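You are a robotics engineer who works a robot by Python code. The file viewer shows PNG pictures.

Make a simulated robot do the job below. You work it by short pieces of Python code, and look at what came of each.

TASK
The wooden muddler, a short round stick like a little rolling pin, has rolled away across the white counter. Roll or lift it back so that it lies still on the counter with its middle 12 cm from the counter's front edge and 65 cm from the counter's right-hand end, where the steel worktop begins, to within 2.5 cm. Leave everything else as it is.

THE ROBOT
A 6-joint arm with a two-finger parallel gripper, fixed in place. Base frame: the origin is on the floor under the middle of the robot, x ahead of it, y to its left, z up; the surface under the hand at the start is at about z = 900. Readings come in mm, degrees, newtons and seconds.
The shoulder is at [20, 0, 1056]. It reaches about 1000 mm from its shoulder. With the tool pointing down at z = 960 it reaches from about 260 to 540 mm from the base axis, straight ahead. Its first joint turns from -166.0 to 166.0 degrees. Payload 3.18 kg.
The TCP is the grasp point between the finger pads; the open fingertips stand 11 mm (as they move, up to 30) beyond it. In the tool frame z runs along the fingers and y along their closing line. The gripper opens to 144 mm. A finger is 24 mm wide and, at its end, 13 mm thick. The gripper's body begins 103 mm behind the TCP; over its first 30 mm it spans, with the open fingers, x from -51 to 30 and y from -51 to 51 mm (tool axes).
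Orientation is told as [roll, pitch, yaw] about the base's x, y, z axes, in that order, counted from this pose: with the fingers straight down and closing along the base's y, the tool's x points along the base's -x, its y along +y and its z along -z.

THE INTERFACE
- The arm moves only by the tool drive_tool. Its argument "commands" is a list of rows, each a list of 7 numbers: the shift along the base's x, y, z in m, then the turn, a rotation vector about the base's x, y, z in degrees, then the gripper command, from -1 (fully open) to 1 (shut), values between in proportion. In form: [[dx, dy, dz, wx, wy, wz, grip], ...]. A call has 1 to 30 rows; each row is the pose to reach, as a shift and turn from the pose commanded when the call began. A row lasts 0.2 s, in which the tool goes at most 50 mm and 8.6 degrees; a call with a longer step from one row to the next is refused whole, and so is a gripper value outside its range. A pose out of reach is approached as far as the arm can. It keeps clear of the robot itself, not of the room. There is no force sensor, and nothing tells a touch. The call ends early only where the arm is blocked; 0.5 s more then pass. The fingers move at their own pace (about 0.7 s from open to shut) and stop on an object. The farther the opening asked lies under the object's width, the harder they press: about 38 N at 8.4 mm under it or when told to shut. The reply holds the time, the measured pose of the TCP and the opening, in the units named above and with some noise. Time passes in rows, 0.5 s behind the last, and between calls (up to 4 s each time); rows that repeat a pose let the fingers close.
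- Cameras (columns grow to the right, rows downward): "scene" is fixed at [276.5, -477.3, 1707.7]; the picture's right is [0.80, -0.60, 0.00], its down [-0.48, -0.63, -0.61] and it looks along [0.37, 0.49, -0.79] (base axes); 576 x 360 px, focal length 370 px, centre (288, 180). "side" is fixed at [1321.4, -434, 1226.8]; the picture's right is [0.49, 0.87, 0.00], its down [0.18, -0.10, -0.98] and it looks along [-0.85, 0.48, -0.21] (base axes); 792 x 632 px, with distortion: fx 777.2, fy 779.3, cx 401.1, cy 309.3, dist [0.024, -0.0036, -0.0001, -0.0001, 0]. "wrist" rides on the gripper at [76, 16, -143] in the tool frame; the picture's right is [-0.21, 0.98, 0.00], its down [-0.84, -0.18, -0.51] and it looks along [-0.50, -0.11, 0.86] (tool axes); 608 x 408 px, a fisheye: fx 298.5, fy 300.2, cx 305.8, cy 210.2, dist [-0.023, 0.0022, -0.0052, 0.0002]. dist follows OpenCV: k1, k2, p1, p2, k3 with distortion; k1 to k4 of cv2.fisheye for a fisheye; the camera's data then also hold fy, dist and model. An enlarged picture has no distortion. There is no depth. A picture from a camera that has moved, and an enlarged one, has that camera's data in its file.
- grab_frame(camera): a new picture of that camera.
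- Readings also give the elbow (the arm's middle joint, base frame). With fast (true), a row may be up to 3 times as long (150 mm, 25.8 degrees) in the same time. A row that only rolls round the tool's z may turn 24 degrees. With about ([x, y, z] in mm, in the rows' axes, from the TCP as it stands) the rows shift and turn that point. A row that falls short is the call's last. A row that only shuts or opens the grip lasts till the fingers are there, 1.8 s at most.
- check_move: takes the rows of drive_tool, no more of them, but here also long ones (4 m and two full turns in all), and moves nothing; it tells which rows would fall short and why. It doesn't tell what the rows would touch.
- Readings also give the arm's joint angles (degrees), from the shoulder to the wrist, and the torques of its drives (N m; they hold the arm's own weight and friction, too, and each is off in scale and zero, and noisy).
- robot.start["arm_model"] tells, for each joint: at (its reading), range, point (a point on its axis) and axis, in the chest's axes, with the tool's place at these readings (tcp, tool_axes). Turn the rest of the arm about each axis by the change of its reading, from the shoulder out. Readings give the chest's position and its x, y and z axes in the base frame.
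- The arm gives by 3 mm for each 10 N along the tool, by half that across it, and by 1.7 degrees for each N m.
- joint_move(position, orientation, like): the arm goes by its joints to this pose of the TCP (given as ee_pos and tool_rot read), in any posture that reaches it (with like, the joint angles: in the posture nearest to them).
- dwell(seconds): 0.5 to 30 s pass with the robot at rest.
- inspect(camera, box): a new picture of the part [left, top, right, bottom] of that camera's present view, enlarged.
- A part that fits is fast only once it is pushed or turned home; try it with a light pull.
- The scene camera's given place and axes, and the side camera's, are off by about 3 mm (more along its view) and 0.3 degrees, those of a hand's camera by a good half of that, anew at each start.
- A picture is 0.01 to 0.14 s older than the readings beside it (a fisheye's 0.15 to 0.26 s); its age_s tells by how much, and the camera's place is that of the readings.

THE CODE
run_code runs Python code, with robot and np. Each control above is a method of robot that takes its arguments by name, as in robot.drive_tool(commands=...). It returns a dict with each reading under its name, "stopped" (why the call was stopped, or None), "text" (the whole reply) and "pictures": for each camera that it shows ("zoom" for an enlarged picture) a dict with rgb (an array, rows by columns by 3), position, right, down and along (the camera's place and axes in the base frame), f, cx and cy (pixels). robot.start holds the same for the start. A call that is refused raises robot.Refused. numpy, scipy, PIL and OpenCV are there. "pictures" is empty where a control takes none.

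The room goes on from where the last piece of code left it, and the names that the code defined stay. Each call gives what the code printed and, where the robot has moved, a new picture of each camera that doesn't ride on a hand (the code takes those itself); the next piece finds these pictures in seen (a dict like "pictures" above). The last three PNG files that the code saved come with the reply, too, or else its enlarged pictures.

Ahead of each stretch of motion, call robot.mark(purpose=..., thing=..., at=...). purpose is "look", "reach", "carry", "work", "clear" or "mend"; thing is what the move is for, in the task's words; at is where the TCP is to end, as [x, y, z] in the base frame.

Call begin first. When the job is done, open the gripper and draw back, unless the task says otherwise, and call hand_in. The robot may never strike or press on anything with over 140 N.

Request:
begin()

```text
The code runs in /workdir/runs/start0.
t: 0.0
ee_pos: [436.1, -43.4, 956.6]
tool_rot: [0.0, 0.0, 0.0]
gripper_width: 143.7
joint angles: [6.1, 16.1, 0.0, 116.8, 0.0, 47.1, -6.1]
joint torques: [0.54, -20.47, -0.2, -8.06, 0.05, 0.14, -0.05]
elbow: [165.2, -14.8, 1422.3]
chest position: [-0.1, -0.8, 1056.6]
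chest axes: [[1.0, 0.0, 0.0], [0.0, 1.0, 0.0], [0.0, 0.0, 1.0]]
at 0 s; pictures: scene, side
```

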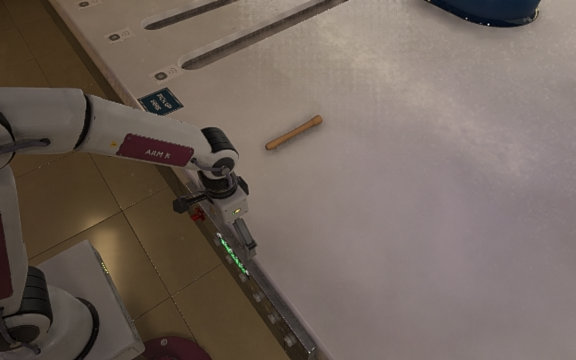

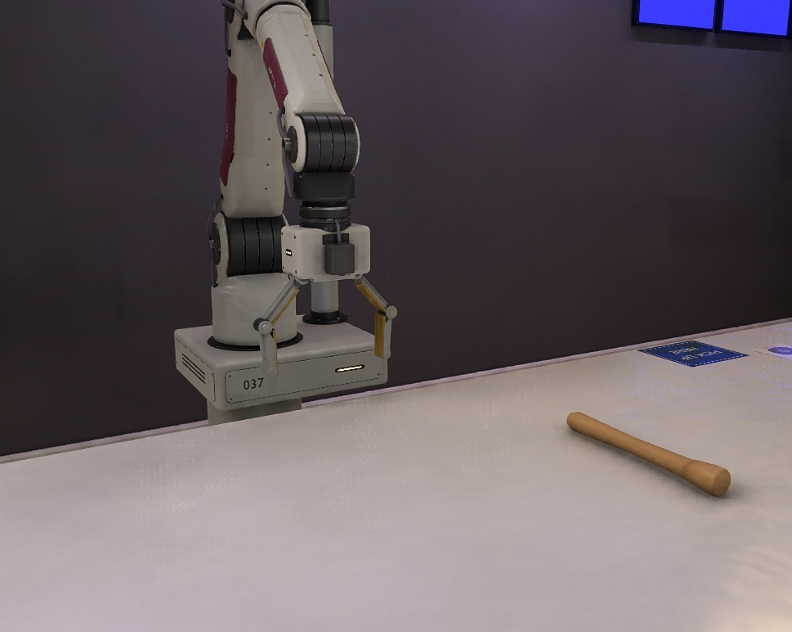

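```python
import cv2
from PIL import Image
print(robot.start.keys())
for k,v in robot.start['pictures'].items():
    print(k,{a:(b if a!='rgb' else b.shape) for a,b in v.items()})
print(robot.start['arm_model'])
w=robot.grab_frame(camera='wrist')
print(w['text'])
p=w['pictures']['wrist']
print({a:(b if a!='rgb' else b.shape) for a,b in p.items()})
Image.fromarray(p['rgb']).resize((1216,816),Image.LANCZOS).save('w0.png')
Image.fromarray(robot.start['pictures']['scene']['rgb']).resize((1728,1080),Image.LANCZOS).save('s0.png')
```

```text
dict_keys(['stopped', 'text', 't', 'ee_pos', 'tool_rot', 'gripper_width', 'joint angles', 'joint torques', 'elbow', 'chest position', 'chest axes', 'pictures', 'arm_model'])
scene {'position': array([ 276.5, -477.3, 1707.7]), 'right': array([ 0.7978, -0.6029,  0.    ]), 'down': array([-0.4758, -0.6297, -0.6141]), 'along': array([ 0.3702,  0.4899, -0.7893]), 'f': 369.9, 'cx': 288.0, 'cy': 180.0, 'age_s': 0.087, 'rgb': (360, 576, 3)}
wrist {'position': array([ 360. ,  -28.6, 1100.6]), 'right': array([2.085e-01, 9.780e-01, 6.000e-04]), 'down': array([ 0.8427, -0.1799,  0.5074]), 'along': array([ 0.4963, -0.1053, -0.8618]), 'f': 298.5, 'cx': 305.8, 'cy': 210.2, 'fy': 300.2, 'dist': array([-0.023 ,  0.0022, -0.0052,  0.0002]), 'model': 'fisheye', 'age_s': 0.219, 'rgb': (408, 608, 3)}
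side {'position': array([1321.4, -434. , 1226.8]), 'right': array([0.4888, 0.8724, 0.    ]), 'down': array([ 0.1843, -0.1032, -0.9774]), 'along': array([-0.8527,  0.4777, -0.2112]), 'f': 777.2, 'cx': 401.1, 'cy': 309.3, 'fy': 779.3, 'dist': array([ 0.024 , -0.0036, -0.0001, -0.0001,  0.    ]), 'model': 'radial', 'age_s': 0.058, 'rgb': (632, 792, 3)}
{'at': [6.07, 16.14, 0.0, 116.76, 0.0, 47.1, -6.08], 'range': [[-164.0, 164.0], [-84.0, 118.0], [0.0, 0.0], [2.0, 147.0], [-164.0, 164.0], [-115.0, 55.0], [-172.0, 172.0]], 'point': [[20.0, 0.0, -168.4], [20.0, 0.0, 0.0], [52.6, -3.5, 113.4], [165.3, -15.5, 367.3], [269.7, -26.6, 322.0], [436.4, -44.3, 166.3], [436.4, -44.3, 96.3]], 'axis': [[0.0, 0.0, -1.0], [0.1058, 0.9944, 0.0], [0.0, 0.0, 0.0], [0.1058, 0.9944, 0.0], [0.7284, -0.0775, -0.6807], [0.1058, 0.9944, 0.0], [0.0, 0.0, -1.0]], 'slides': [False, False, False, False, False, False, False], 'tcp': [436.4, -44.3, -99.7], 'tool_axes': [[-1.0, -0.0001, 0.0], [-0.0001, 1.0, 0.0], [0.0, 0.0, -1.0]]}
taken
{'position': array([ 360. ,  -28.6, 1100.6]), 'right': array([2.085e-01, 9.780e-01, 6.000e-04]), 'down': array([ 0.8427, -0.1799,  0.5074]), 'along': array([ 0.4963, -0.1053, -0.8618]), 'f': 298.5, 'cx': 305.8, 'cy': 210.2, 'fy': 300.2, 'dist': array([-0.023 ,  0.0022, -0.0052,  0.0002]), 'model': 'fisheye', 'age_s': 0.219, 'rgb': (408, 608, 3)}
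at 0 s; pictures: w0.png, s0.png
```

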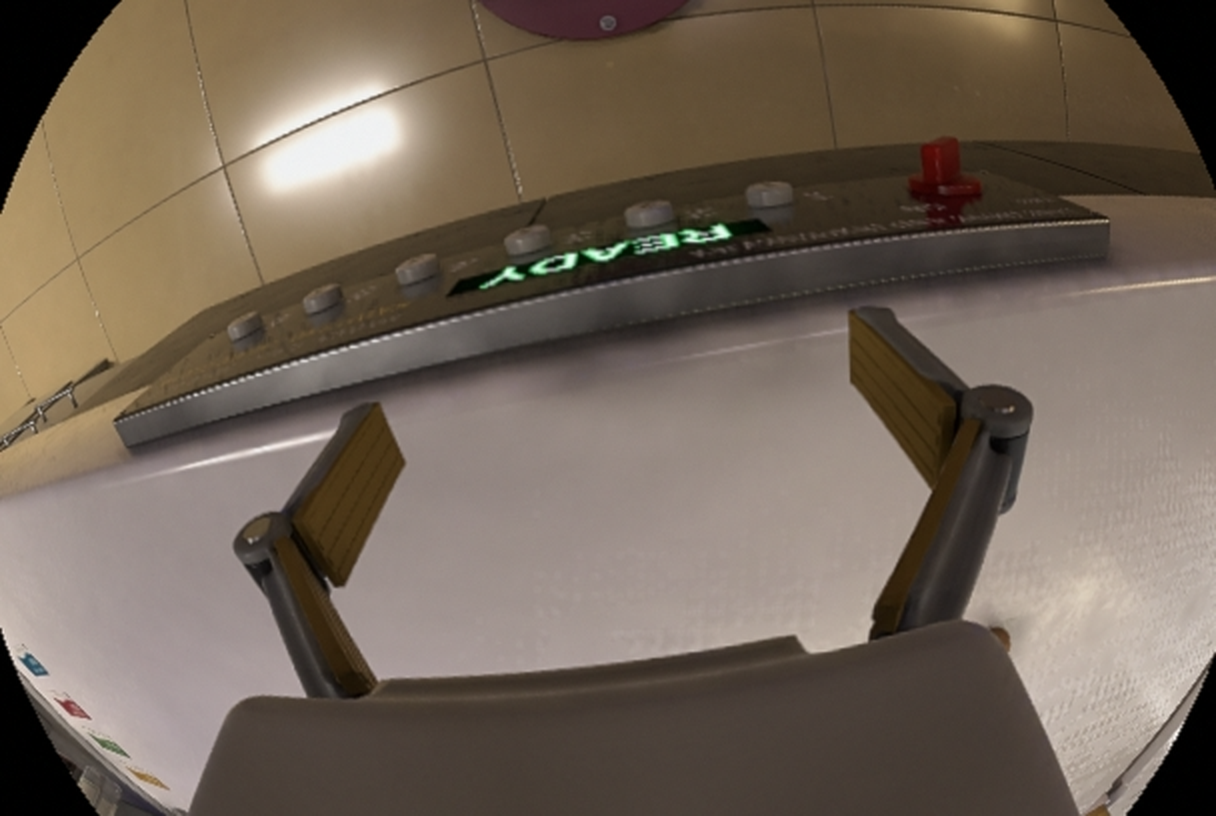

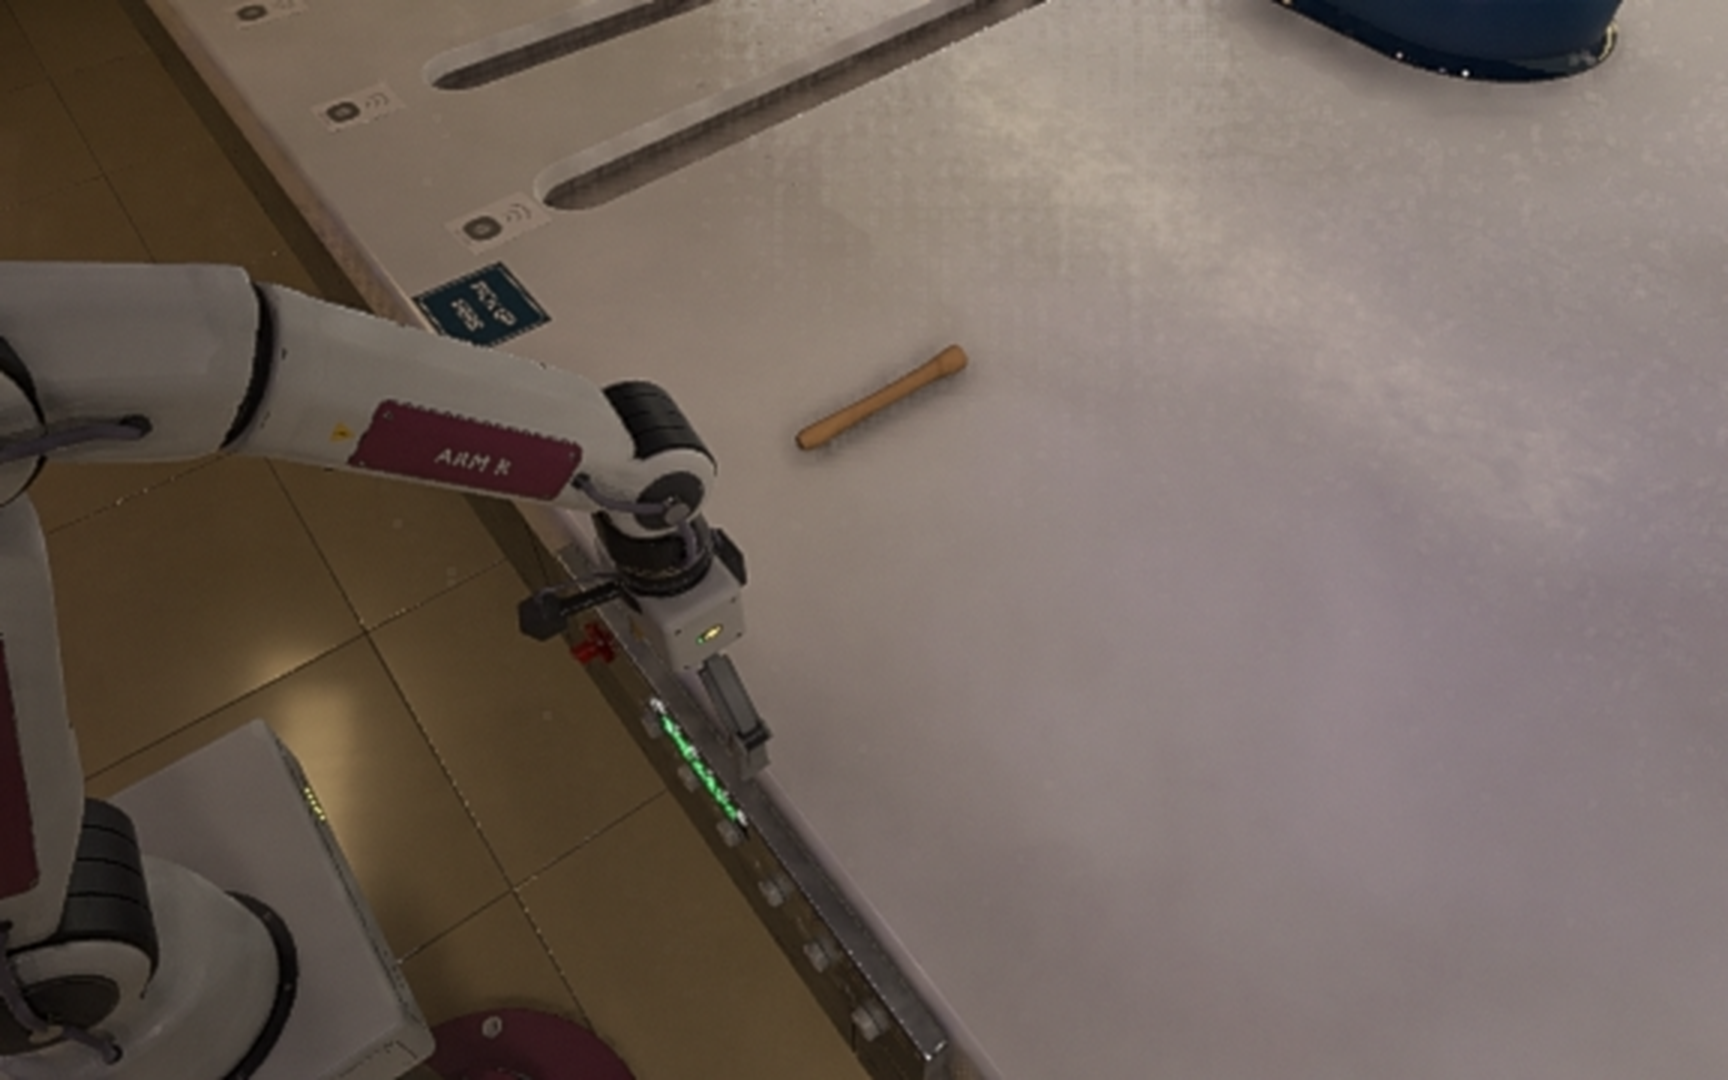

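```python
def show(r,name):
    p=r['pictures']['zoom']; Image.fromarray(p['rgb']).save(name)
    print(name,{a:(np.round(b,4) if a!='rgb' else b.shape) for a,b in p.items() if a!='model'})
    return p
z1=show(robot.inspect(camera='wrist',box=[0,290,120,408]),'z1.png')
z2=show(robot.inspect(camera='wrist',box=[0,150,130,280]),'z2.png')
z3=show(robot.inspect(camera='scene',box=[240,95,350,170]),'z3.png')
```

```text
z1.png {'position': array([ 360. ,  -28.6, 1100.6]), 'right': array([2.085e-01, 9.780e-01, 6.000e-04]), 'down': array([ 0.8427, -0.1799,  0.5074]), 'along': array([ 0.4963, -0.1053, -0.8618]), 'f': np.float64(333.3), 'cx': np.float64(714.6), 'cy': np.float64(-107.0), 'age_s': np.float64(0.219), 'rgb': (608, 608, 3)}
z2.png {'position': array([ 360. ,  -28.6, 1100.6]), 'right': array([2.085e-01, 9.780e-01, 6.000e-04]), 'down': array([ 0.8427, -0.1799,  0.5074]), 'along': array([ 0.4963, -0.1053, -0.8618]), 'f': np.float64(518.0), 'cx': np.float64(957.5), 'cy': np.float64(287.7), 'age_s': np.float64(0.219), 'rgb': (608, 608, 3)}
z3.png {'position': array([ 276.5, -477.3, 1707.7]), 'right': array([ 0.7978, -0.6029,  0.    ]), 'down': array([-0.4758, -0.6297, -0.6141]), 'along': array([ 0.3702,  0.4899, -0.7893]), 'f': np.float64(1775.6), 'cx': np.float64(254.4), 'cy': np.float64(408.0), 'age_s': np.float64(0.087), 'rgb': (360, 576, 3)}
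at 0 s; pictures: z1.png, z2.png, z3.png
```

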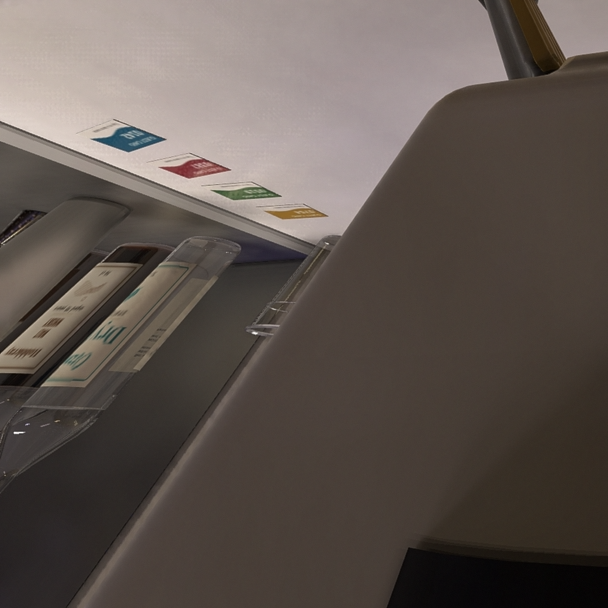

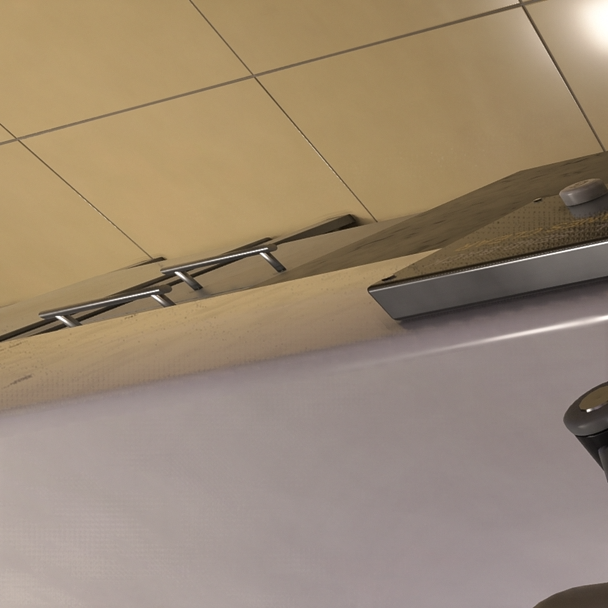

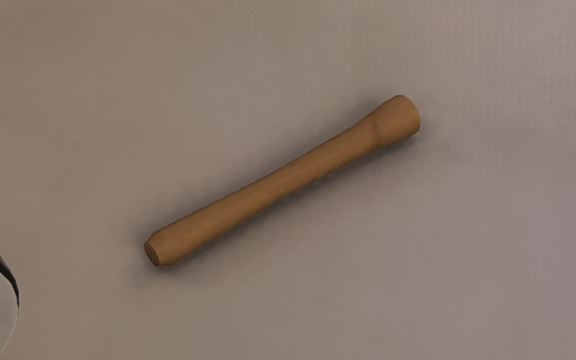

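```python
def ray(p,u,v):
    x=(u-p['cx'])/p['f']; y=(v-p['cy'])/p.get('fy',p['f'])
    if p.get('model')=='fisheye':
        K=np.array([[p['f'],0,p['cx']],[0,p['fy'],p['cy']],[0,0,1]])
        td=np.hypot(x,y); th=td; k=p['dist']
        for _ in range(30):
            th=td/(1+k[0]*th**2+k[1]*th**4+k[2]*th**6+k[3]*th**8)
        d=np.sin(th)*(x*p['right']+y*p['down'])/max(td,1e-9)+np.cos(th)*p['along']
        return d/np.linalg.norm(d)
    if p.get('model')=='radial':
        K=np.array([[p['f'],0,p['cx']],[0,p['fy'],p['cy']],[0,0,1]])
        x,y=cv2.undistortPoints(np.array([[[u,v]]],float),K,np.array(p['dist']))[0,0]
    d=x*p['right']+y*p['down']+p['along']
    return d/np.linalg.norm(d)
def onz(p,u,v,z=900):
    d=ray(p,u,v); return p['position']+d*(z-p['position'][2])/d[2]
def proj(p,P):
    P=np.asarray(P,float); D=P-p['position']
    x=D@p['right'];y=D@p['down'];z=D@p['along']
    if p.get('model')=='fisheye':
        r=np.hypot(x,y); th=np.arctan2(r,z);k=p['dist']
        td=th*(1+k[0]*th**2+k[1]*th**4+k[2]*th**6+k[3]*th**8)
        return p['cx']+p['f']*td*x/r, p['cy']+p['fy']*td*y/r
    x=x/z;y=y/z
    if p.get('model')=='radial':
        k=p['dist'];r2=x*x+y*y;s=1+k[0]*r2+k[1]*r2**2+k[4]*r2**3
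        x,y=x*s+2*k[2]*x*y+k[3]*(r2+2*x*x), y*s+k[2]*(r2+2*y*y)+2*k[3]*x*y
    return p['cx']+p['f']*x, p['cy']+p.get('fy',p['f'])*y
def tri(obs):
    A=np.zeros((3,3));b=np.zeros(3)
    for p,u,v in obs:
        d=ray(p,u,v);M=np.eye(3)-np.outer(d,d);A+=M;b+=M@p['position']
    X=np.linalg.solve(A,b)
    return X,[np.linalg.norm(np.cross(X-p['position'],ray(p,u,v))) for p,u,v in obs]
for uv in [(0,122),(150,181),(300,241),(0,140),(290,257)]:
    print(uv,onz(z1,*uv))
for uv in [(0,412),(200,370),(380,337),(608,318),(400,355)]:
    print(uv,onz(z2,*uv))
print(onz(z3,152,253,915),onz(z3,410,112,918))
z4=show(robot.inspect(camera='side',box=[550,390,750,520]),'z4.png')
z5=show(robot.inspect(camera='wrist',box=[0,310,60,380]),'z5.png')
z6=show(robot.inspect(camera='wrist',box=[0,230,70,340]),'z6.png')
```

```text
(0, 122) [ 604.97185603 -935.45062721  900.        ]
(150, 181) [ 771.84268976 -934.96146003  900.        ]
(300, 241) [1033.2376478  -938.67700999  900.        ]
(0, 140) [ 637.49762844 -990.47151911  900.        ]
(290, 257) [ 1108.60846344 -1035.19715245   900.        ]
(0, 412) [ 444.74686085 -558.07995745  900.        ]
(200, 370) [ 443.43671645 -429.78534772  900.        ]
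(380, 337) [ 444.76914212 -327.4040038   900.        ]
(608, 318) [ 457.56602137 -215.50540211  900.        ]
(400, 355) [ 456.05020502 -326.09151671  900.        ]
[670.56443967 147.25413776 915.        ] [873.64446739 145.83623106 918.        ]
z4.png {'position': array([1321.4, -434. , 1226.8]), 'right': array([0.4888, 0.8724, 0.    ]), 'down': array([ 0.1843, -0.1032, -0.9774]), 'along': array([-0.8527,  0.4777, -0.2112]), 'f': np.float64(3097.7), 'cx': np.float64(-592.2), 'cy': np.float64(-261.3), 'age_s': np.float64(0.058), 'rgb': (632, 792, 3)}
z5.png {'position': array([ 360. ,  -28.6, 1100.6]), 'right': array([2.085e-01, 9.780e-01, 6.000e-04]), 'down': array([ 0.8427, -0.1799,  0.5074]), 'along': array([ 0.4963, -0.1053, -0.8618]), 'f': np.float64(364.9), 'cx': np.float64(782.2), 'cy': np.float64(-174.6), 'age_s': np.float64(0.219), 'rgb': (608, 608, 3)}
z6.png {'position': array([ 360. ,  -28.6, 1100.6]), 'right': array([2.085e-01, 9.780e-01, 6.000e-04]), 'down': array([ 0.8427, -0.1799,  0.5074]), 'along': array([ 0.4963, -0.1053, -0.8618]), 'f': np.float64(295.4), 'cx': np.float64(633.4), 'cy': np.float64(-25.8), 'age_s': np.float64(0.219), 'rgb': (608, 608, 3)}
at 0 s; pictures: z4.png, z5.png, z6.png
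```

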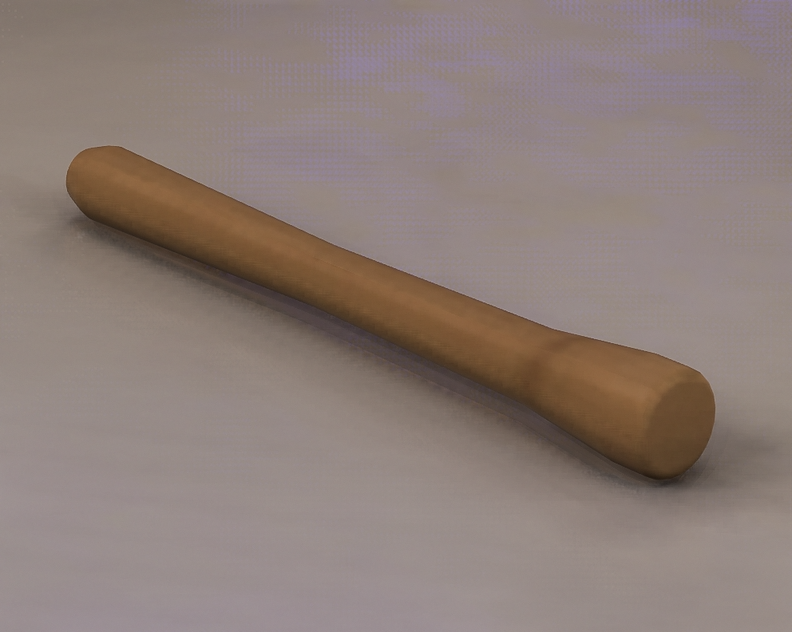

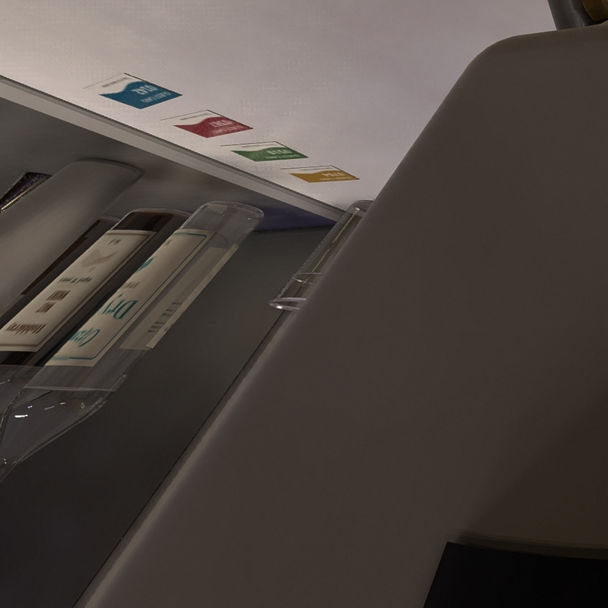

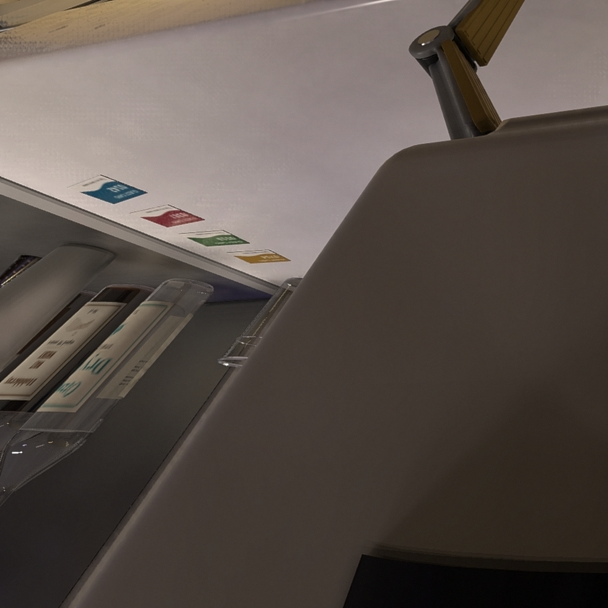

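```python
print(tri([(z3,152,254),(z4,88,181)]))
print(tri([(z3,411,112),(z4,682,424)]))
z7=show(robot.inspect(camera='side',box=[620,310,792,400]),'z7.png')
z8=show(robot.inspect(camera='scene',box=[110,50,210,125]),'z8.png')
z9=show(robot.inspect(camera='scene',box=[230,260,370,360]),'z9.png')
```

```text
(array([674.00452045, 153.26497156, 909.83667347]), [np.float64(2.1664784622121043), np.float64(2.166478462212227)])
(array([879.06934817, 151.57607804, 915.52358425]), [np.float64(3.5235356687782144), np.float64(3.523535668778275)])
z7.png {'position': array([1321.4, -434. , 1226.8]), 'right': array([0.4888, 0.8724, 0.    ]), 'down': array([ 0.1843, -0.1032, -0.9774]), 'along': array([-0.8527,  0.4777, -0.2112]), 'f': np.float64(3615.7), 'cx': np.float64(-1016.4), 'cy': np.float64(104.3), 'age_s': np.float64(0.058), 'rgb': (632, 792, 3)}
z8.png {'position': array([ 276.5, -477.3, 1707.7]), 'right': array([ 0.7978, -0.6029,  0.    ]), 'down': array([-0.4758, -0.6297, -0.6141]), 'along': array([ 0.3702,  0.4899, -0.7893]), 'f': np.float64(1775.6), 'cx': np.float64(902.4), 'cy': np.float64(624.0), 'age_s': np.float64(0.087), 'rgb': (360, 576, 3)}
z9.png {'position': array([ 276.5, -477.3, 1707.7]), 'right': array([ 0.7978, -0.6029,  0.    ]), 'down': array([-0.4758, -0.6297, -0.6141]), 'along': array([ 0.3702,  0.4899, -0.7893]), 'f': np.float64(1331.7), 'cx': np.float64(244.8), 'cy': np.float64(-288.0), 'age_s': np.float64(0.087), 'rgb': (360, 576, 3)}
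at 0 s; pictures: z7.png, z8.png, z9.png
```

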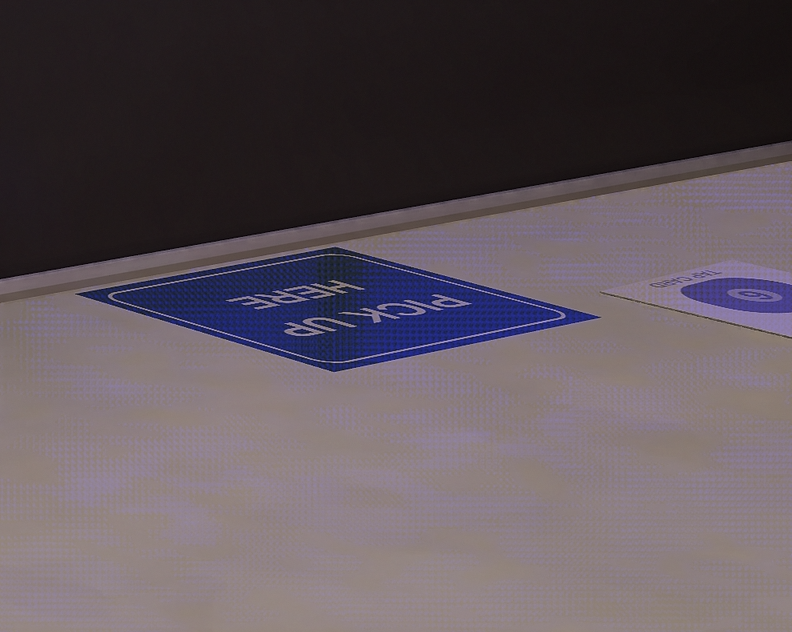

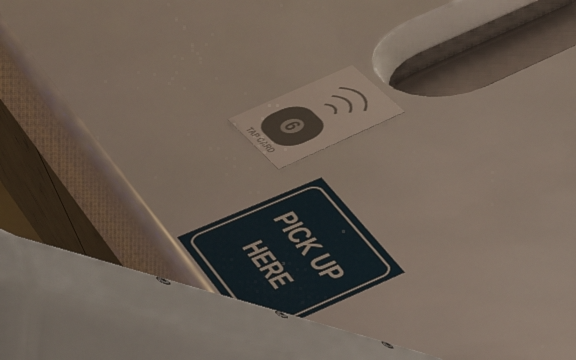

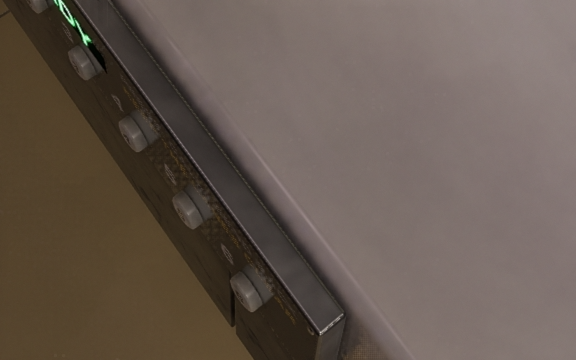

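```python
for a,b in [((177,237),(335,247)),((322,178),(601,317)),((405,271),(333,372)),((279,168),(600,292))]:
    print(tri([(z8,*a),(z7,*b)]), onz(z8,*a), onz(z7,*b))
S=robot.start['pictures']
for uv in [(0,462),(400,396),(792,322),(0,457),(400,391)]:
    print(uv,onz(S['side'],*uv))
for uv in [(78,122),(210,285)]: print(uv,onz(z8,*uv))
for uv in [(165,35),(250,147),(412,358)]: print(uv,onz(z9,*uv))
def ortho(p,x0,x1,y0,y1,z=900,s=1.0):
    xs=np.arange(x1,x0,-1/s); ys=np.arange(y1,y0,-1/s)
    X,Y=np.meshgrid(xs,ys,indexing='ij')
    P=np.stack([X,Y,np.full_like(X,z)],-1)
    u,v=proj(p,P)
    im=cv2.remap(p['rgb'],u.astype(np.float32),v.astype(np.float32),cv2.INTER_CUBIC)
    return np.ascontiguousarray(im)
def grid(im,x0,x1,y0,y1,s,step=100):
    for x in np.arange(np.ceil(x0/step)*step,x1,step):
        r=int((x1-x)*s); cv2.line(im,(0,r),(12,r),(255,255,0),1); cv2.putText(im,str(int(x)),(14,r+4),0,0.4,(255,255,0),1)
    for y in np.arange(np.ceil(y0/step)*step,y1,step):
        c=int((y1-y)*s); cv2.line(im,(c,0),(c,12),(255,255,0),1); cv2.putText(im,str(int(y)),(c-14,24),0,0.4,(255,255,0),1)
    return im
b=(350,1100,-1100,600)
Image.fromarray(grid(ortho(S['scene'],*b,s=0.8),*b,0.8)).save('o1.png')
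Image.fromarray(grid(ortho(S['wrist'],*b,s=0.8),*b,0.8)).save('o2.png')
```

```text
(array([460.14650021, 602.69288485, 900.44139829]), [np.float64(2.714956871889502), np.float64(2.7149568718894654)]) [458.84122189 599.03521202 900.        ] [454.29449602 612.30278546 900.        ]
(array([569.66568403, 602.26472595, 900.49601727]), [np.float64(3.4181637939139344), np.float64(3.41816379391358)]) [567.67134513 597.61275187 900.        ] [563.43430374 614.24810907 900.        ]
(array([569.82250228, 474.38740226, 900.73289332]), [np.float64(2.41323715862692), np.float64(2.41323715862672)]) [568.61198496 471.75163053 900.        ] [564.65181108 482.95547482 900.        ]
(array([549.25994659, 629.35092821, 901.22496034]), [np.float64(2.7307464057526945), np.float64(2.73074640575268)]) [547.98493681 626.70585744 900.        ] [542.12029851 641.88210442 900.        ]
(0, 462) [ 452.47892873 -425.43739886  900.        ]
(400, 396) [470.57132051  41.00183031 900.        ]
(792, 322) [450.31001036 879.09962642 900.        ]
(0, 457) [ 437.82612929 -424.7787447   900.        ]
(400, 391) [452.34178038  51.18088699 900.        ]
(78, 122) [452.69250827 766.16949289 900.        ]
(210, 285) [456.69861911 538.52249905 900.        ]
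(165, 35) [ 454.68863766 -155.94462437  900.        ]
(250, 147) [ 454.2902883  -247.32263076  900.        ]
(412, 358) [ 454.4731765  -396.51504397  900.        ]
at 0 s; pictures: o1.png, o2.png
```

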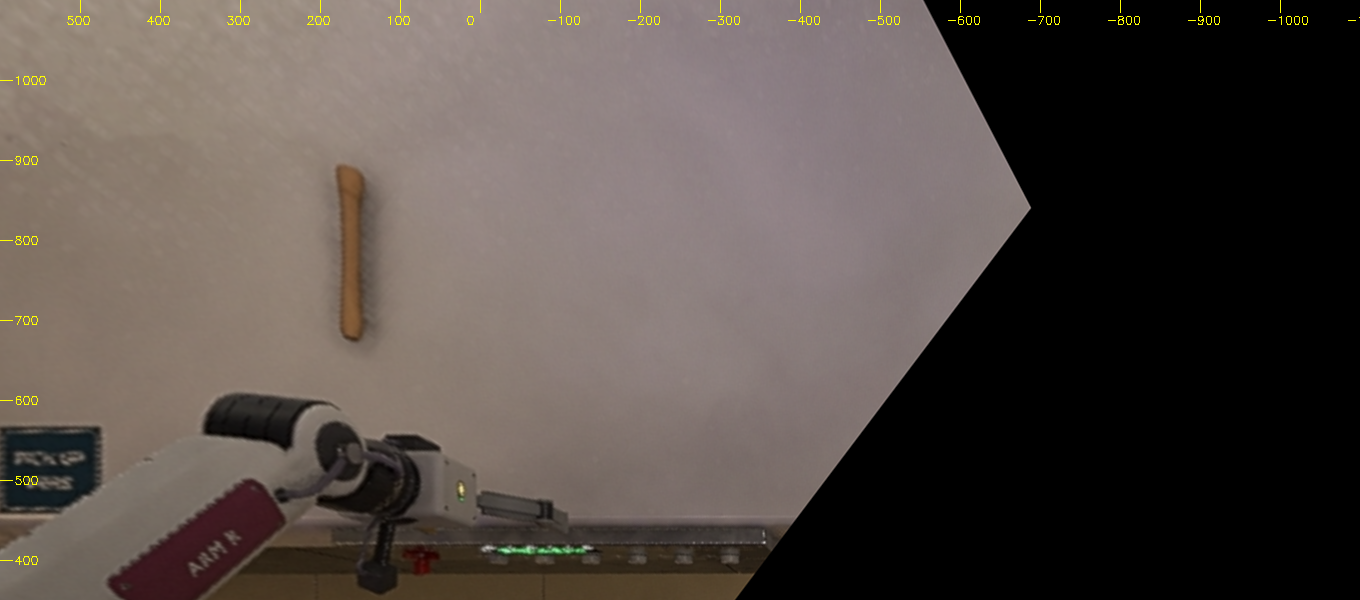

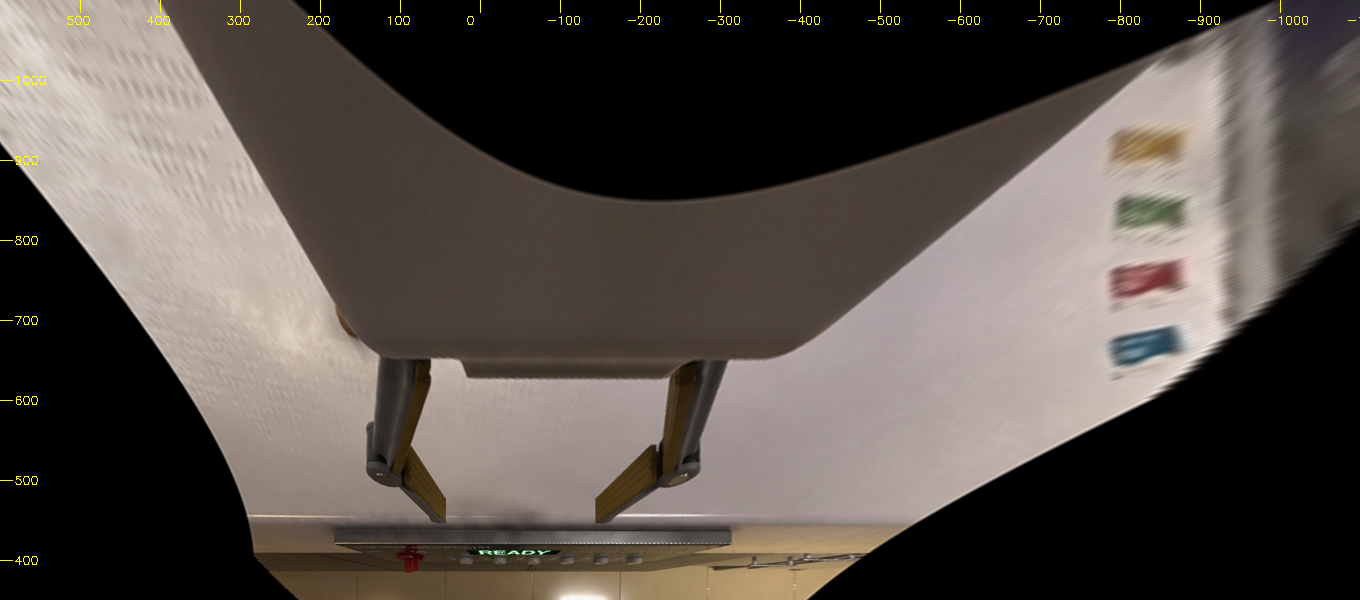

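```python
A1=show(robot.inspect(camera='wrist',box=[12,322,34,346]),'a1.png')
A2=show(robot.inspect(camera='wrist',box=[45,362,85,398]),'a2.png')
A3=show(robot.inspect(camera='wrist',box=[2,215,30,255]),'a3.png')
from scipy.spatial.transform import Rotation as Rot
cur=np.array([436.4,-44.3,956.3])
for P in [(776,150,934),(570,-285,934)]:
  for t in (10,15,20,25,30,35):
    r=robot.check_move(commands=[list((np.array(P)-cur)/1000)+[0,-t,0,-0.2]])
    print(P,t,r['text'][:300])
```

```text
a1.png {'position': array([ 360. ,  -28.6, 1100.6]), 'right': array([2.085e-01, 9.780e-01, 6.000e-04]), 'down': array([ 0.8427, -0.1799,  0.5074]), 'along': array([ 0.4963, -0.1053, -0.8618]), 'f': np.float64(394.6), 'cx': np.float64(845.9), 'cy': np.float64(-238.3), 'age_s': np.float64(0.219), 'rgb': (608, 608, 3)}
a2.png {'position': array([ 360. ,  -28.6, 1100.6]), 'right': array([2.085e-01, 9.780e-01, 6.000e-04]), 'down': array([ 0.8427, -0.1799,  0.5074]), 'along': array([ 0.4963, -0.1053, -0.8618]), 'f': np.float64(1053.3), 'cx': np.float64(1737.7), 'cy': np.float64(-704.4), 'age_s': np.float64(0.219), 'rgb': (608, 608, 3)}
a3.png {'position': array([ 360. ,  -28.6, 1100.6]), 'right': array([2.085e-01, 9.780e-01, 6.000e-04]), 'down': array([ 0.8427, -0.1799,  0.5074]), 'along': array([ 0.4963, -0.1053, -0.8618]), 'f': np.float64(1584.3), 'cx': np.float64(2800.6), 'cy': np.float64(79.4), 'age_s': np.float64(0.219), 'rgb': (608, 608, 3)}
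(776, 150, 934) 10 would fall short: row 1 (row 1: joint 5 at its end (1 is at the shoulder); short by 148.0 mm and 3.0 degrees; no clear posture reaches the last pose from here; it does with the tool turned by [10.0, -11.0, 2.0] degrees about the base axes)
(776, 150, 934) 15 would fall short: row 1 (row 1: joint 5 at its end (1 is at the shoulder); short by 63.0 mm and 2.0 degrees; no clear posture reaches the last pose from here; it does with the tool turned by [10.0, -11.0, 3.0] degrees about the base axes)
(776, 150, 934) 20 every row is in reach
(776, 150, 934) 25 every row is in reach
(776, 150, 934) 30 every row is in reach
(776, 150, 934) 35 every row is in reach
(570, -285, 934) 10 every row is in reach
(570, -285, 934) 15 every row is in reach
(570, -285, 934) 20 every row is in reach
(570, -285, 934) 25 every row is in reach
(570, -285, 934) 30 every row is in reach
(570, -285, 934) 35 every row is in reach
at 0 s; pictures: scene, side, a1.png, a2.png, a3.png
```

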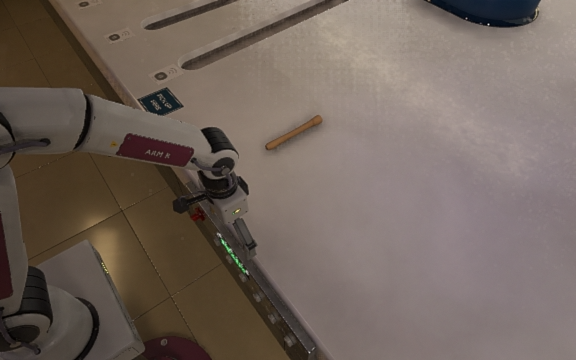

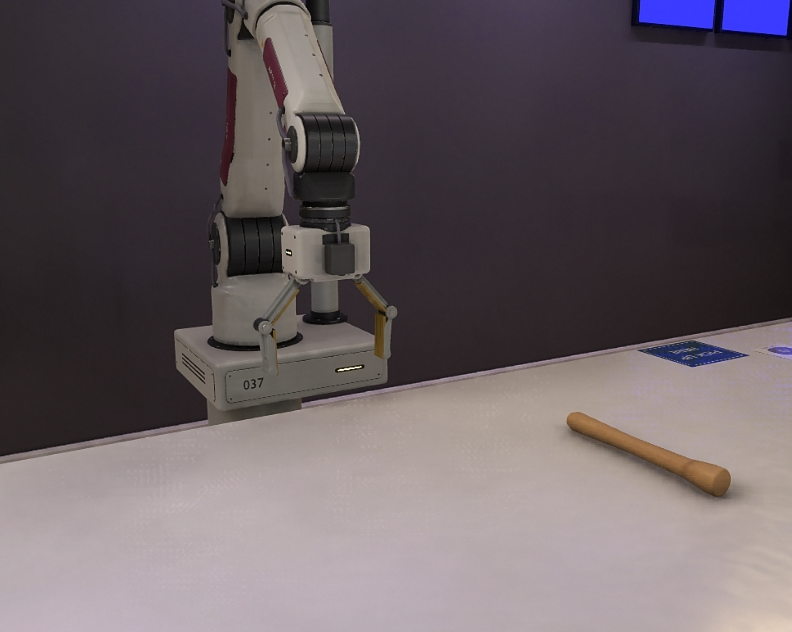

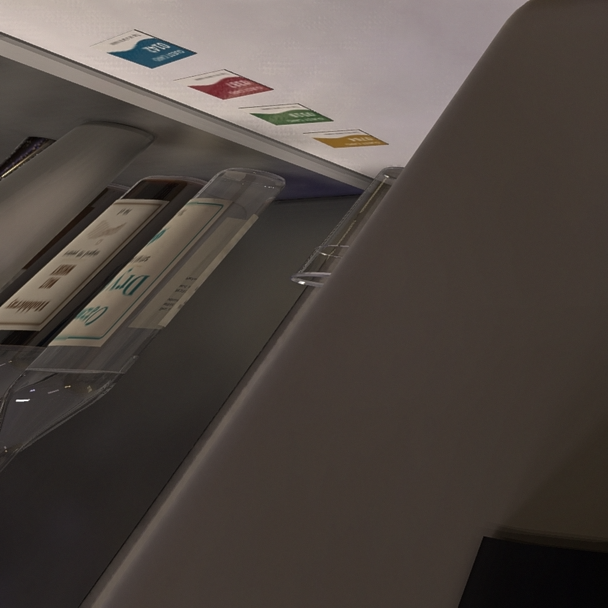

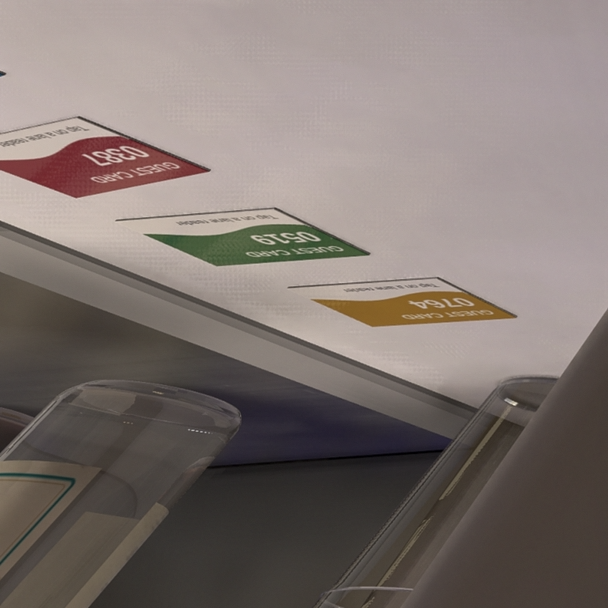

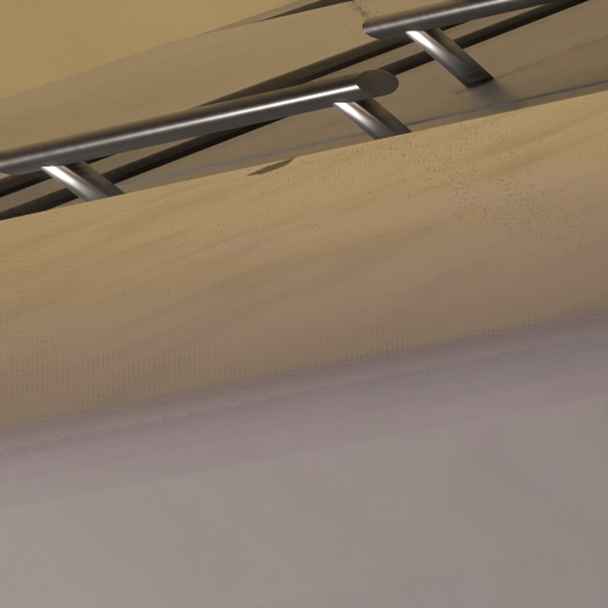

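```python
np.set_printoptions(precision=1,suppress=True)
for nm,c in {'green':[(116,220),(276,208),(370,255),(217,266)],'yellow':[(288,287),(438,278),(517,318),(372,326)],'red':[(78,117),(211,170),(77,198)]}.items():
    P=[onz(A2,*q,900.8) for q in c]
    print(nm,[p[:2] for p in P],[round(np.linalg.norm(P[i]-P[(i+1)%len(P)]),1) for i in range(len(P))])
for q in [(0,222),(240,316),(478,409),(0,233),(0,270)]: print(q,onz(A2,*q))
# muddler silhouette: axis fit in both views
def mask(p):
    im=p['rgb'].astype(float); return ((im[...,0]-im[...,2])/(im.sum(-1)+1)>0.17)
for p,n in((z3,'m1.png'),(z4,'m2.png')):
    m=mask(p); Image.fromarray((m*255).astype(np.uint8)).save(n)
```

```text
green [array([ 797.9, -875.3]), array([ 802.4, -792.8]), array([ 855.6, -796.6]), array([ 851.2, -879.5])] [np.float64(82.6), np.float64(53.3), np.float64(83.0), np.float64(53.5)]
yellow [array([ 880.2, -869.6]), array([ 886.1, -788.1]), array([ 939.3, -791.9]), array([ 933.1, -873.9])] [np.float64(81.7), np.float64(53.3), np.float64(82.3), np.float64(53.0)]
red [array([ 712.9, -792.9]), array([ 764.5, -785.4]), array([ 775.2, -869.5])] [np.float64(52.1), np.float64(84.7), np.float64(98.7)]
(0, 222) [ 790.3 -932.6  900. ]
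(240, 316) [ 909.3 -931.4  900. ]
(478, 409) [1059.7 -929.7  900. ]
(0, 233) [ 800.2 -945.1  900. ]
(0, 270) [ 835.2 -989.9  900. ]
at 0 s; pictures: m1.png, m2.png
```

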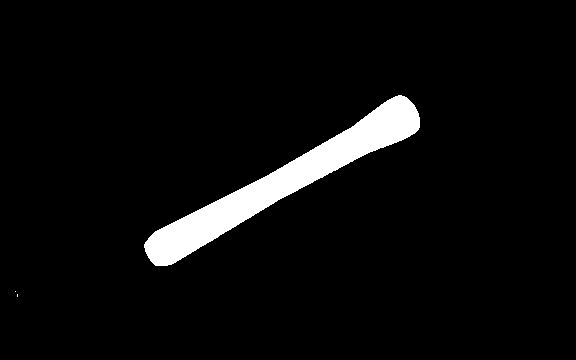

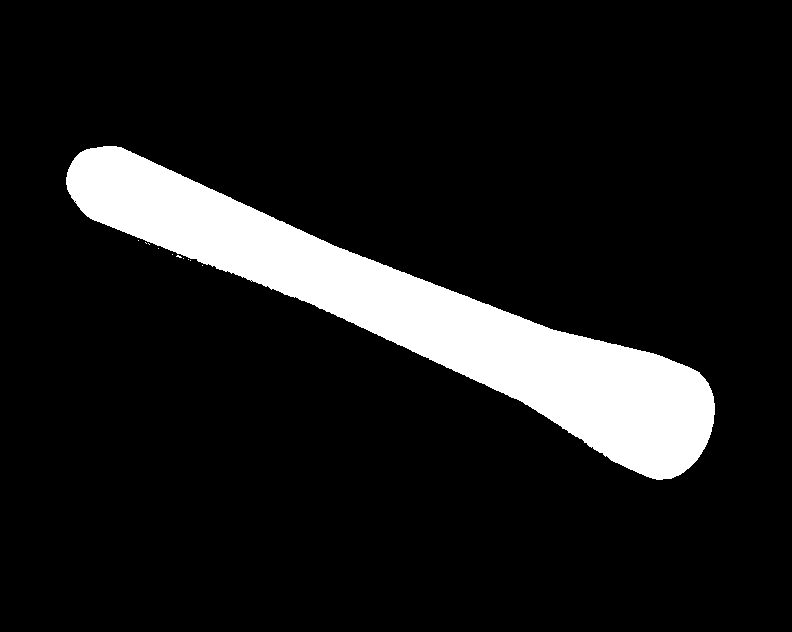

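```python
cmdP=np.array([436.4,-44.3,956.3]); cmdR=Rot.identity(); cmdG=-1.0
def g_of(w): return float(np.clip(1-2*w/144.0,-1,1))
def rows_for(Ps,Rs,Gs):
    return [[*map(float,(P-cmdP)/1000),*map(float,(R*cmdR.inv()).as_rotvec(degrees=True)),float(g)] for P,R,g in zip(Ps,Rs,Gs)]
def run(Ps,Rs,Gs):
    global cmdP,cmdR,cmdG
    r=robot.drive_tool(commands=rows_for(Ps,Rs,Gs))
    cmdP,cmdR,cmdG=np.array(Ps[-1],float),Rs[-1],Gs[-1]
    print(r['text']); return r
def bez(ctrl,n):
    ctrl=np.array(ctrl,float); t=np.linspace(0,1,400)[:,None]
    pts=[np.repeat(c[None],400,0) for c in ctrl]
    while len(pts)>1: pts=[a*(1-t)+b*t for a,b in zip(pts[:-1],pts[1:])]
    c=pts[0]; L=np.r_[0,np.cumsum(np.linalg.norm(np.diff(c,axis=0),axis=1))]
    u=np.arange(1,n+1)/n; s=u*u*(3-2*u)
    return [np.array([np.interp(x*L[-1],L,c[:,k]) for k in range(3)]) for x in s],s
def slerp(R0,R1,s):
    v=(R1*R0.inv()).as_rotvec(); return [Rot.from_rotvec(v*x)*R0 for x in s]
TILT=24
Rg=Rot.from_euler('y',-TILT,degrees=True)
ax=Rg.apply([0,0,-1.0])
pre=np.array([772,151,935])-55*ax
Ps,s=bez([cmdP,(600,60,1020),pre],13)
Rs=slerp(cmdR,Rg,np.minimum(1,s*1.1)); Gs=[-1+(g_of(56)+1)*x for x in s]
print(pre,ax,max(np.linalg.norm(np.diff([cmdP]+Ps,axis=0),axis=1)))
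c=robot.check_move(commands=rows_for(Ps,Rs,Gs)); print(c['text'])
if 'every row is in reach' in c['text']:
    robot.mark(purpose='reach',thing='wooden muddler',at=[float(x) for x in pre])
    r=run(Ps,Rs,Gs)
    W1=robot.grab_frame(camera='wrist')['pictures']['wrist']
    Image.fromarray(W1['rgb']).resize((1216,816),Image.LANCZOS).save('w1.png')
    B1=show(robot.inspect(camera='side',box=[540,290,760,510]),'b1.png')
```

```text
[749.6 151.  985.2] [ 0.4  0.  -0.9] 43.11331659055491
every row is in reach
t: 3.6
ee_pos: [749.4, 152.5, 983.6]
tool_rot: [0.0, -23.8, 0.0]
gripper_width: 60.0
joint angles: [-13.8, 46.1, 0.0, 63.1, -7.5, 47.8, 17.7]
joint torques: [0.34, -37.0, 0.0, -10.01, -0.12, -0.68, -0.01]
elbow: [320.1, 74.3, 1302.7]
joints allow a turn about the tool's z of: [150.0, -190.0]
chest position: [-0.1, -0.8, 1056.6]
chest axes: [[1.0, 0.0, 0.0], [0.0, 1.0, 0.0], [0.0, 0.0, 1.0]]
b1.png {'position': array([1321.4, -434. , 1226.8]), 'right': array([0.5, 0.9, 0. ]), 'down': array([ 0.2, -0.1, -1. ]), 'along': array([-0.9,  0.5, -0.2]), 'f': np.float64(2244.6), 'cx': np.float64(-320.1), 'cy': np.float64(55.5), 'age_s': np.float64(0.093), 'rgb': (632, 792, 3)}
at 4 s; pictures: scene, side, w1.png, b1.png
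```

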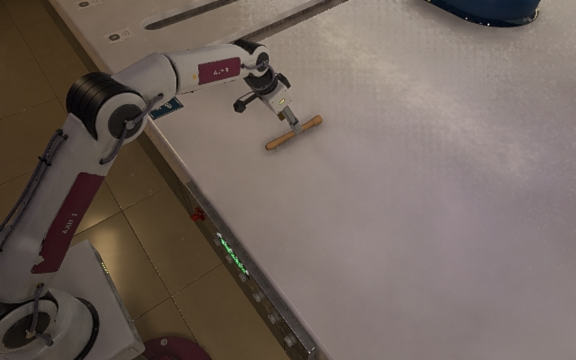

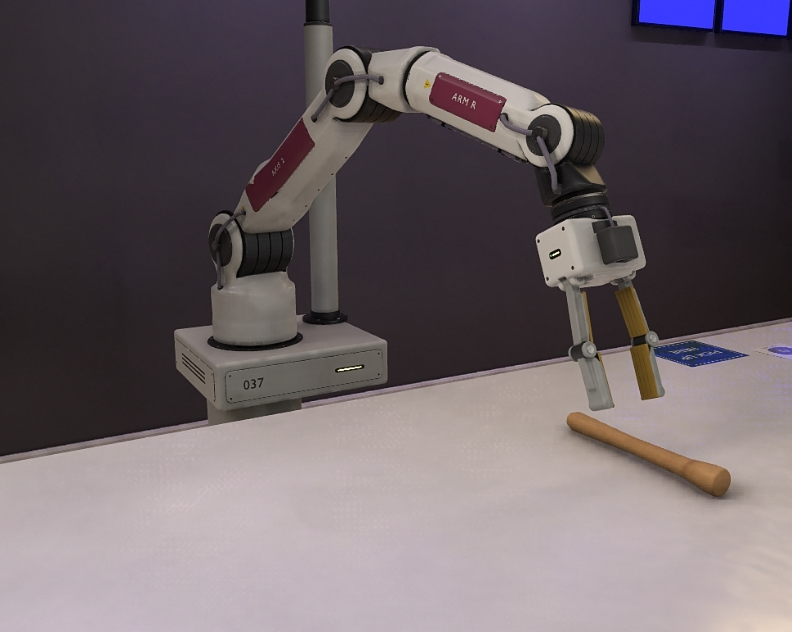

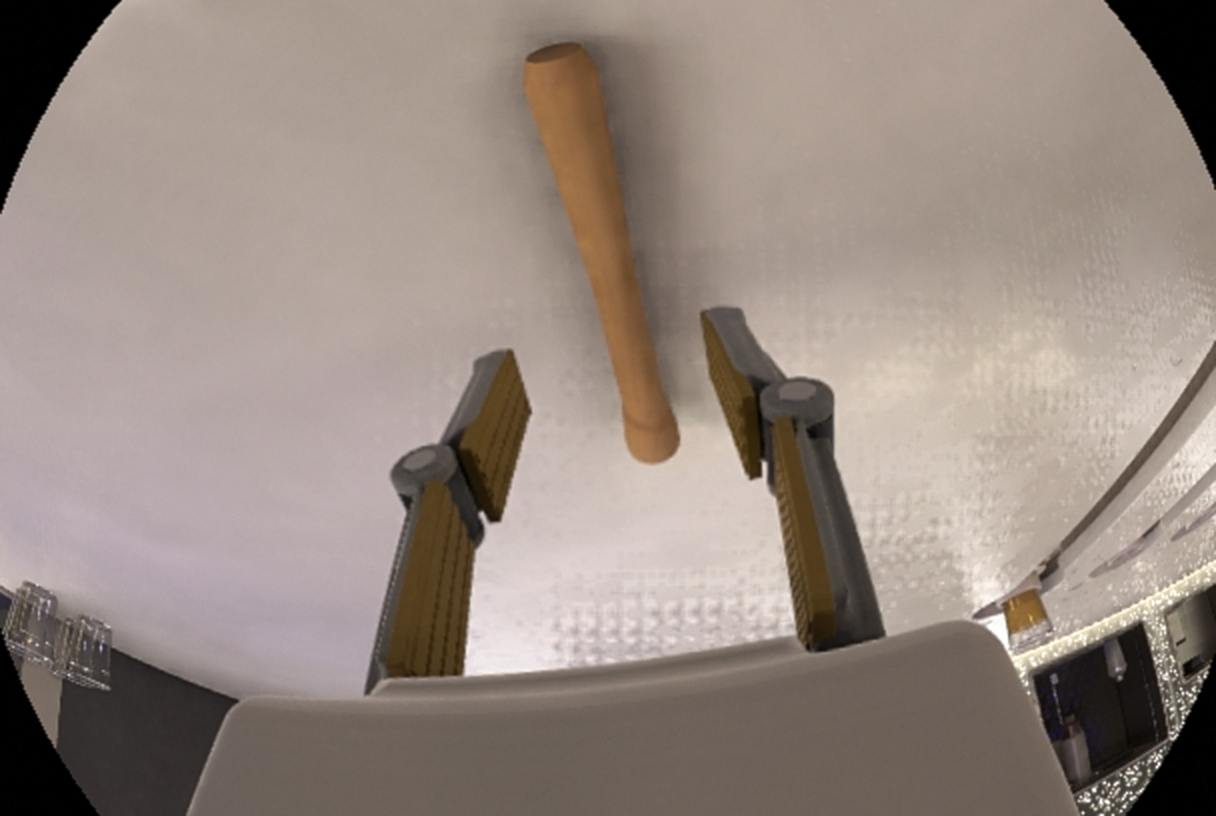

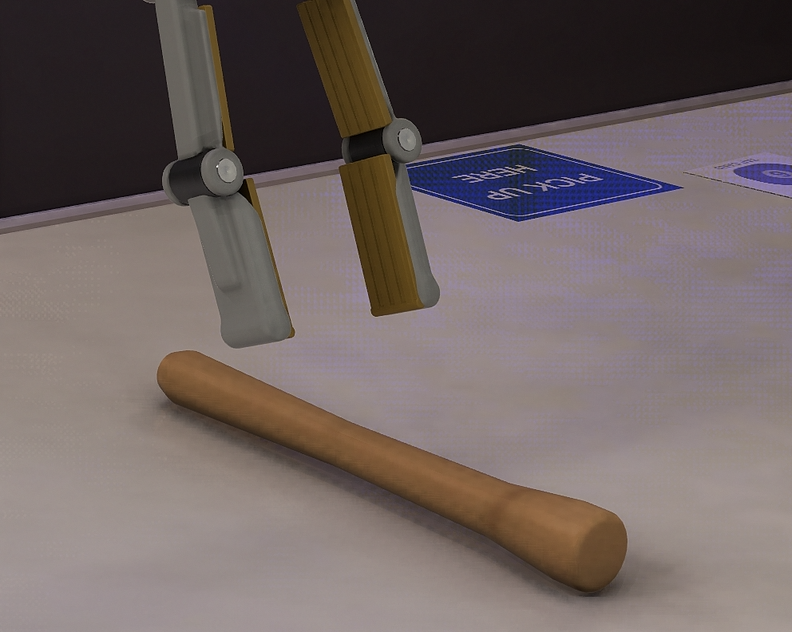

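```python
np.set_printoptions(precision=2,suppress=True)
C1=show(robot.inspect(camera='wrist',box=[220,10,390,240]),'c1.png')
C2=show(robot.inspect(camera='wrist',box=[2,270,70,350]),'c2.png')
tcp=np.array(r['ee_pos']); Rm=Rot.from_euler('xyz',r['tool_rot'],degrees=True)
T=Rm.as_matrix()@np.diag([-1,1,-1])
for o in ([(W1,700/2,313/2),(B1,372,316)],[(W1,531/2,410/2),(B1,295,336)]):
    X,e=tri(o); print(X,e,T.T@(X-tcp))
print(tri([(W1,553/2,53/2),(z3,152,254)]),tri([(W1,553/2,53/2),(z4,88,181)]))
print(onz(W1,553/2,53/2,911.5),onz(W1,652/2,437/2,914.5),onz(W1,613/2,270/2,913))
```

```text
c1.png {'position': array([ 621.1,  169.3, 1083.6]), 'right': array([0.19, 0.98, 0.08]), 'down': array([ 0.56, -0.18,  0.81]), 'along': array([ 0.8 , -0.11, -0.59]), 'f': np.float64(651.1), 'cx': np.float64(306.3), 'cy': np.float64(540.9), 'age_s': np.float64(0.221), 'rgb': (608, 608, 3)}
c2.png {'position': array([ 621.1,  169.3, 1083.6]), 'right': array([0.19, 0.98, 0.08]), 'down': array([ 0.56, -0.18,  0.81]), 'along': array([ 0.8 , -0.11, -0.59]), 'f': np.float64(323.7), 'cx': np.float64(694.0), 'cy': np.float64(-86.4), 'age_s': np.float64(0.221), 'rgb': (608, 608, 3)}
[751.02 182.2  954.86] [np.float64(0.3865812583427082), np.float64(0.38658125834284496)] [10.12 29.7  26.95]
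[771.59 122.66 963.42] [np.float64(0.31682359612360167), np.float64(0.31682359612362176)] [-12.16 -29.84  27.42]
(array([677.67, 155.74, 903.5 ]), [np.float64(1.721591159263442), np.float64(1.7215911592635802)]) (array([675.97, 155.11, 911.76]), [np.float64(1.195769962005252), np.float64(1.1957699620052038)])
[676.86 155.99 911.5 ] [873.18 155.58 914.5 ] [763.01 156.76 913.  ]
at 4 s; pictures: c1.png, c2.png
```

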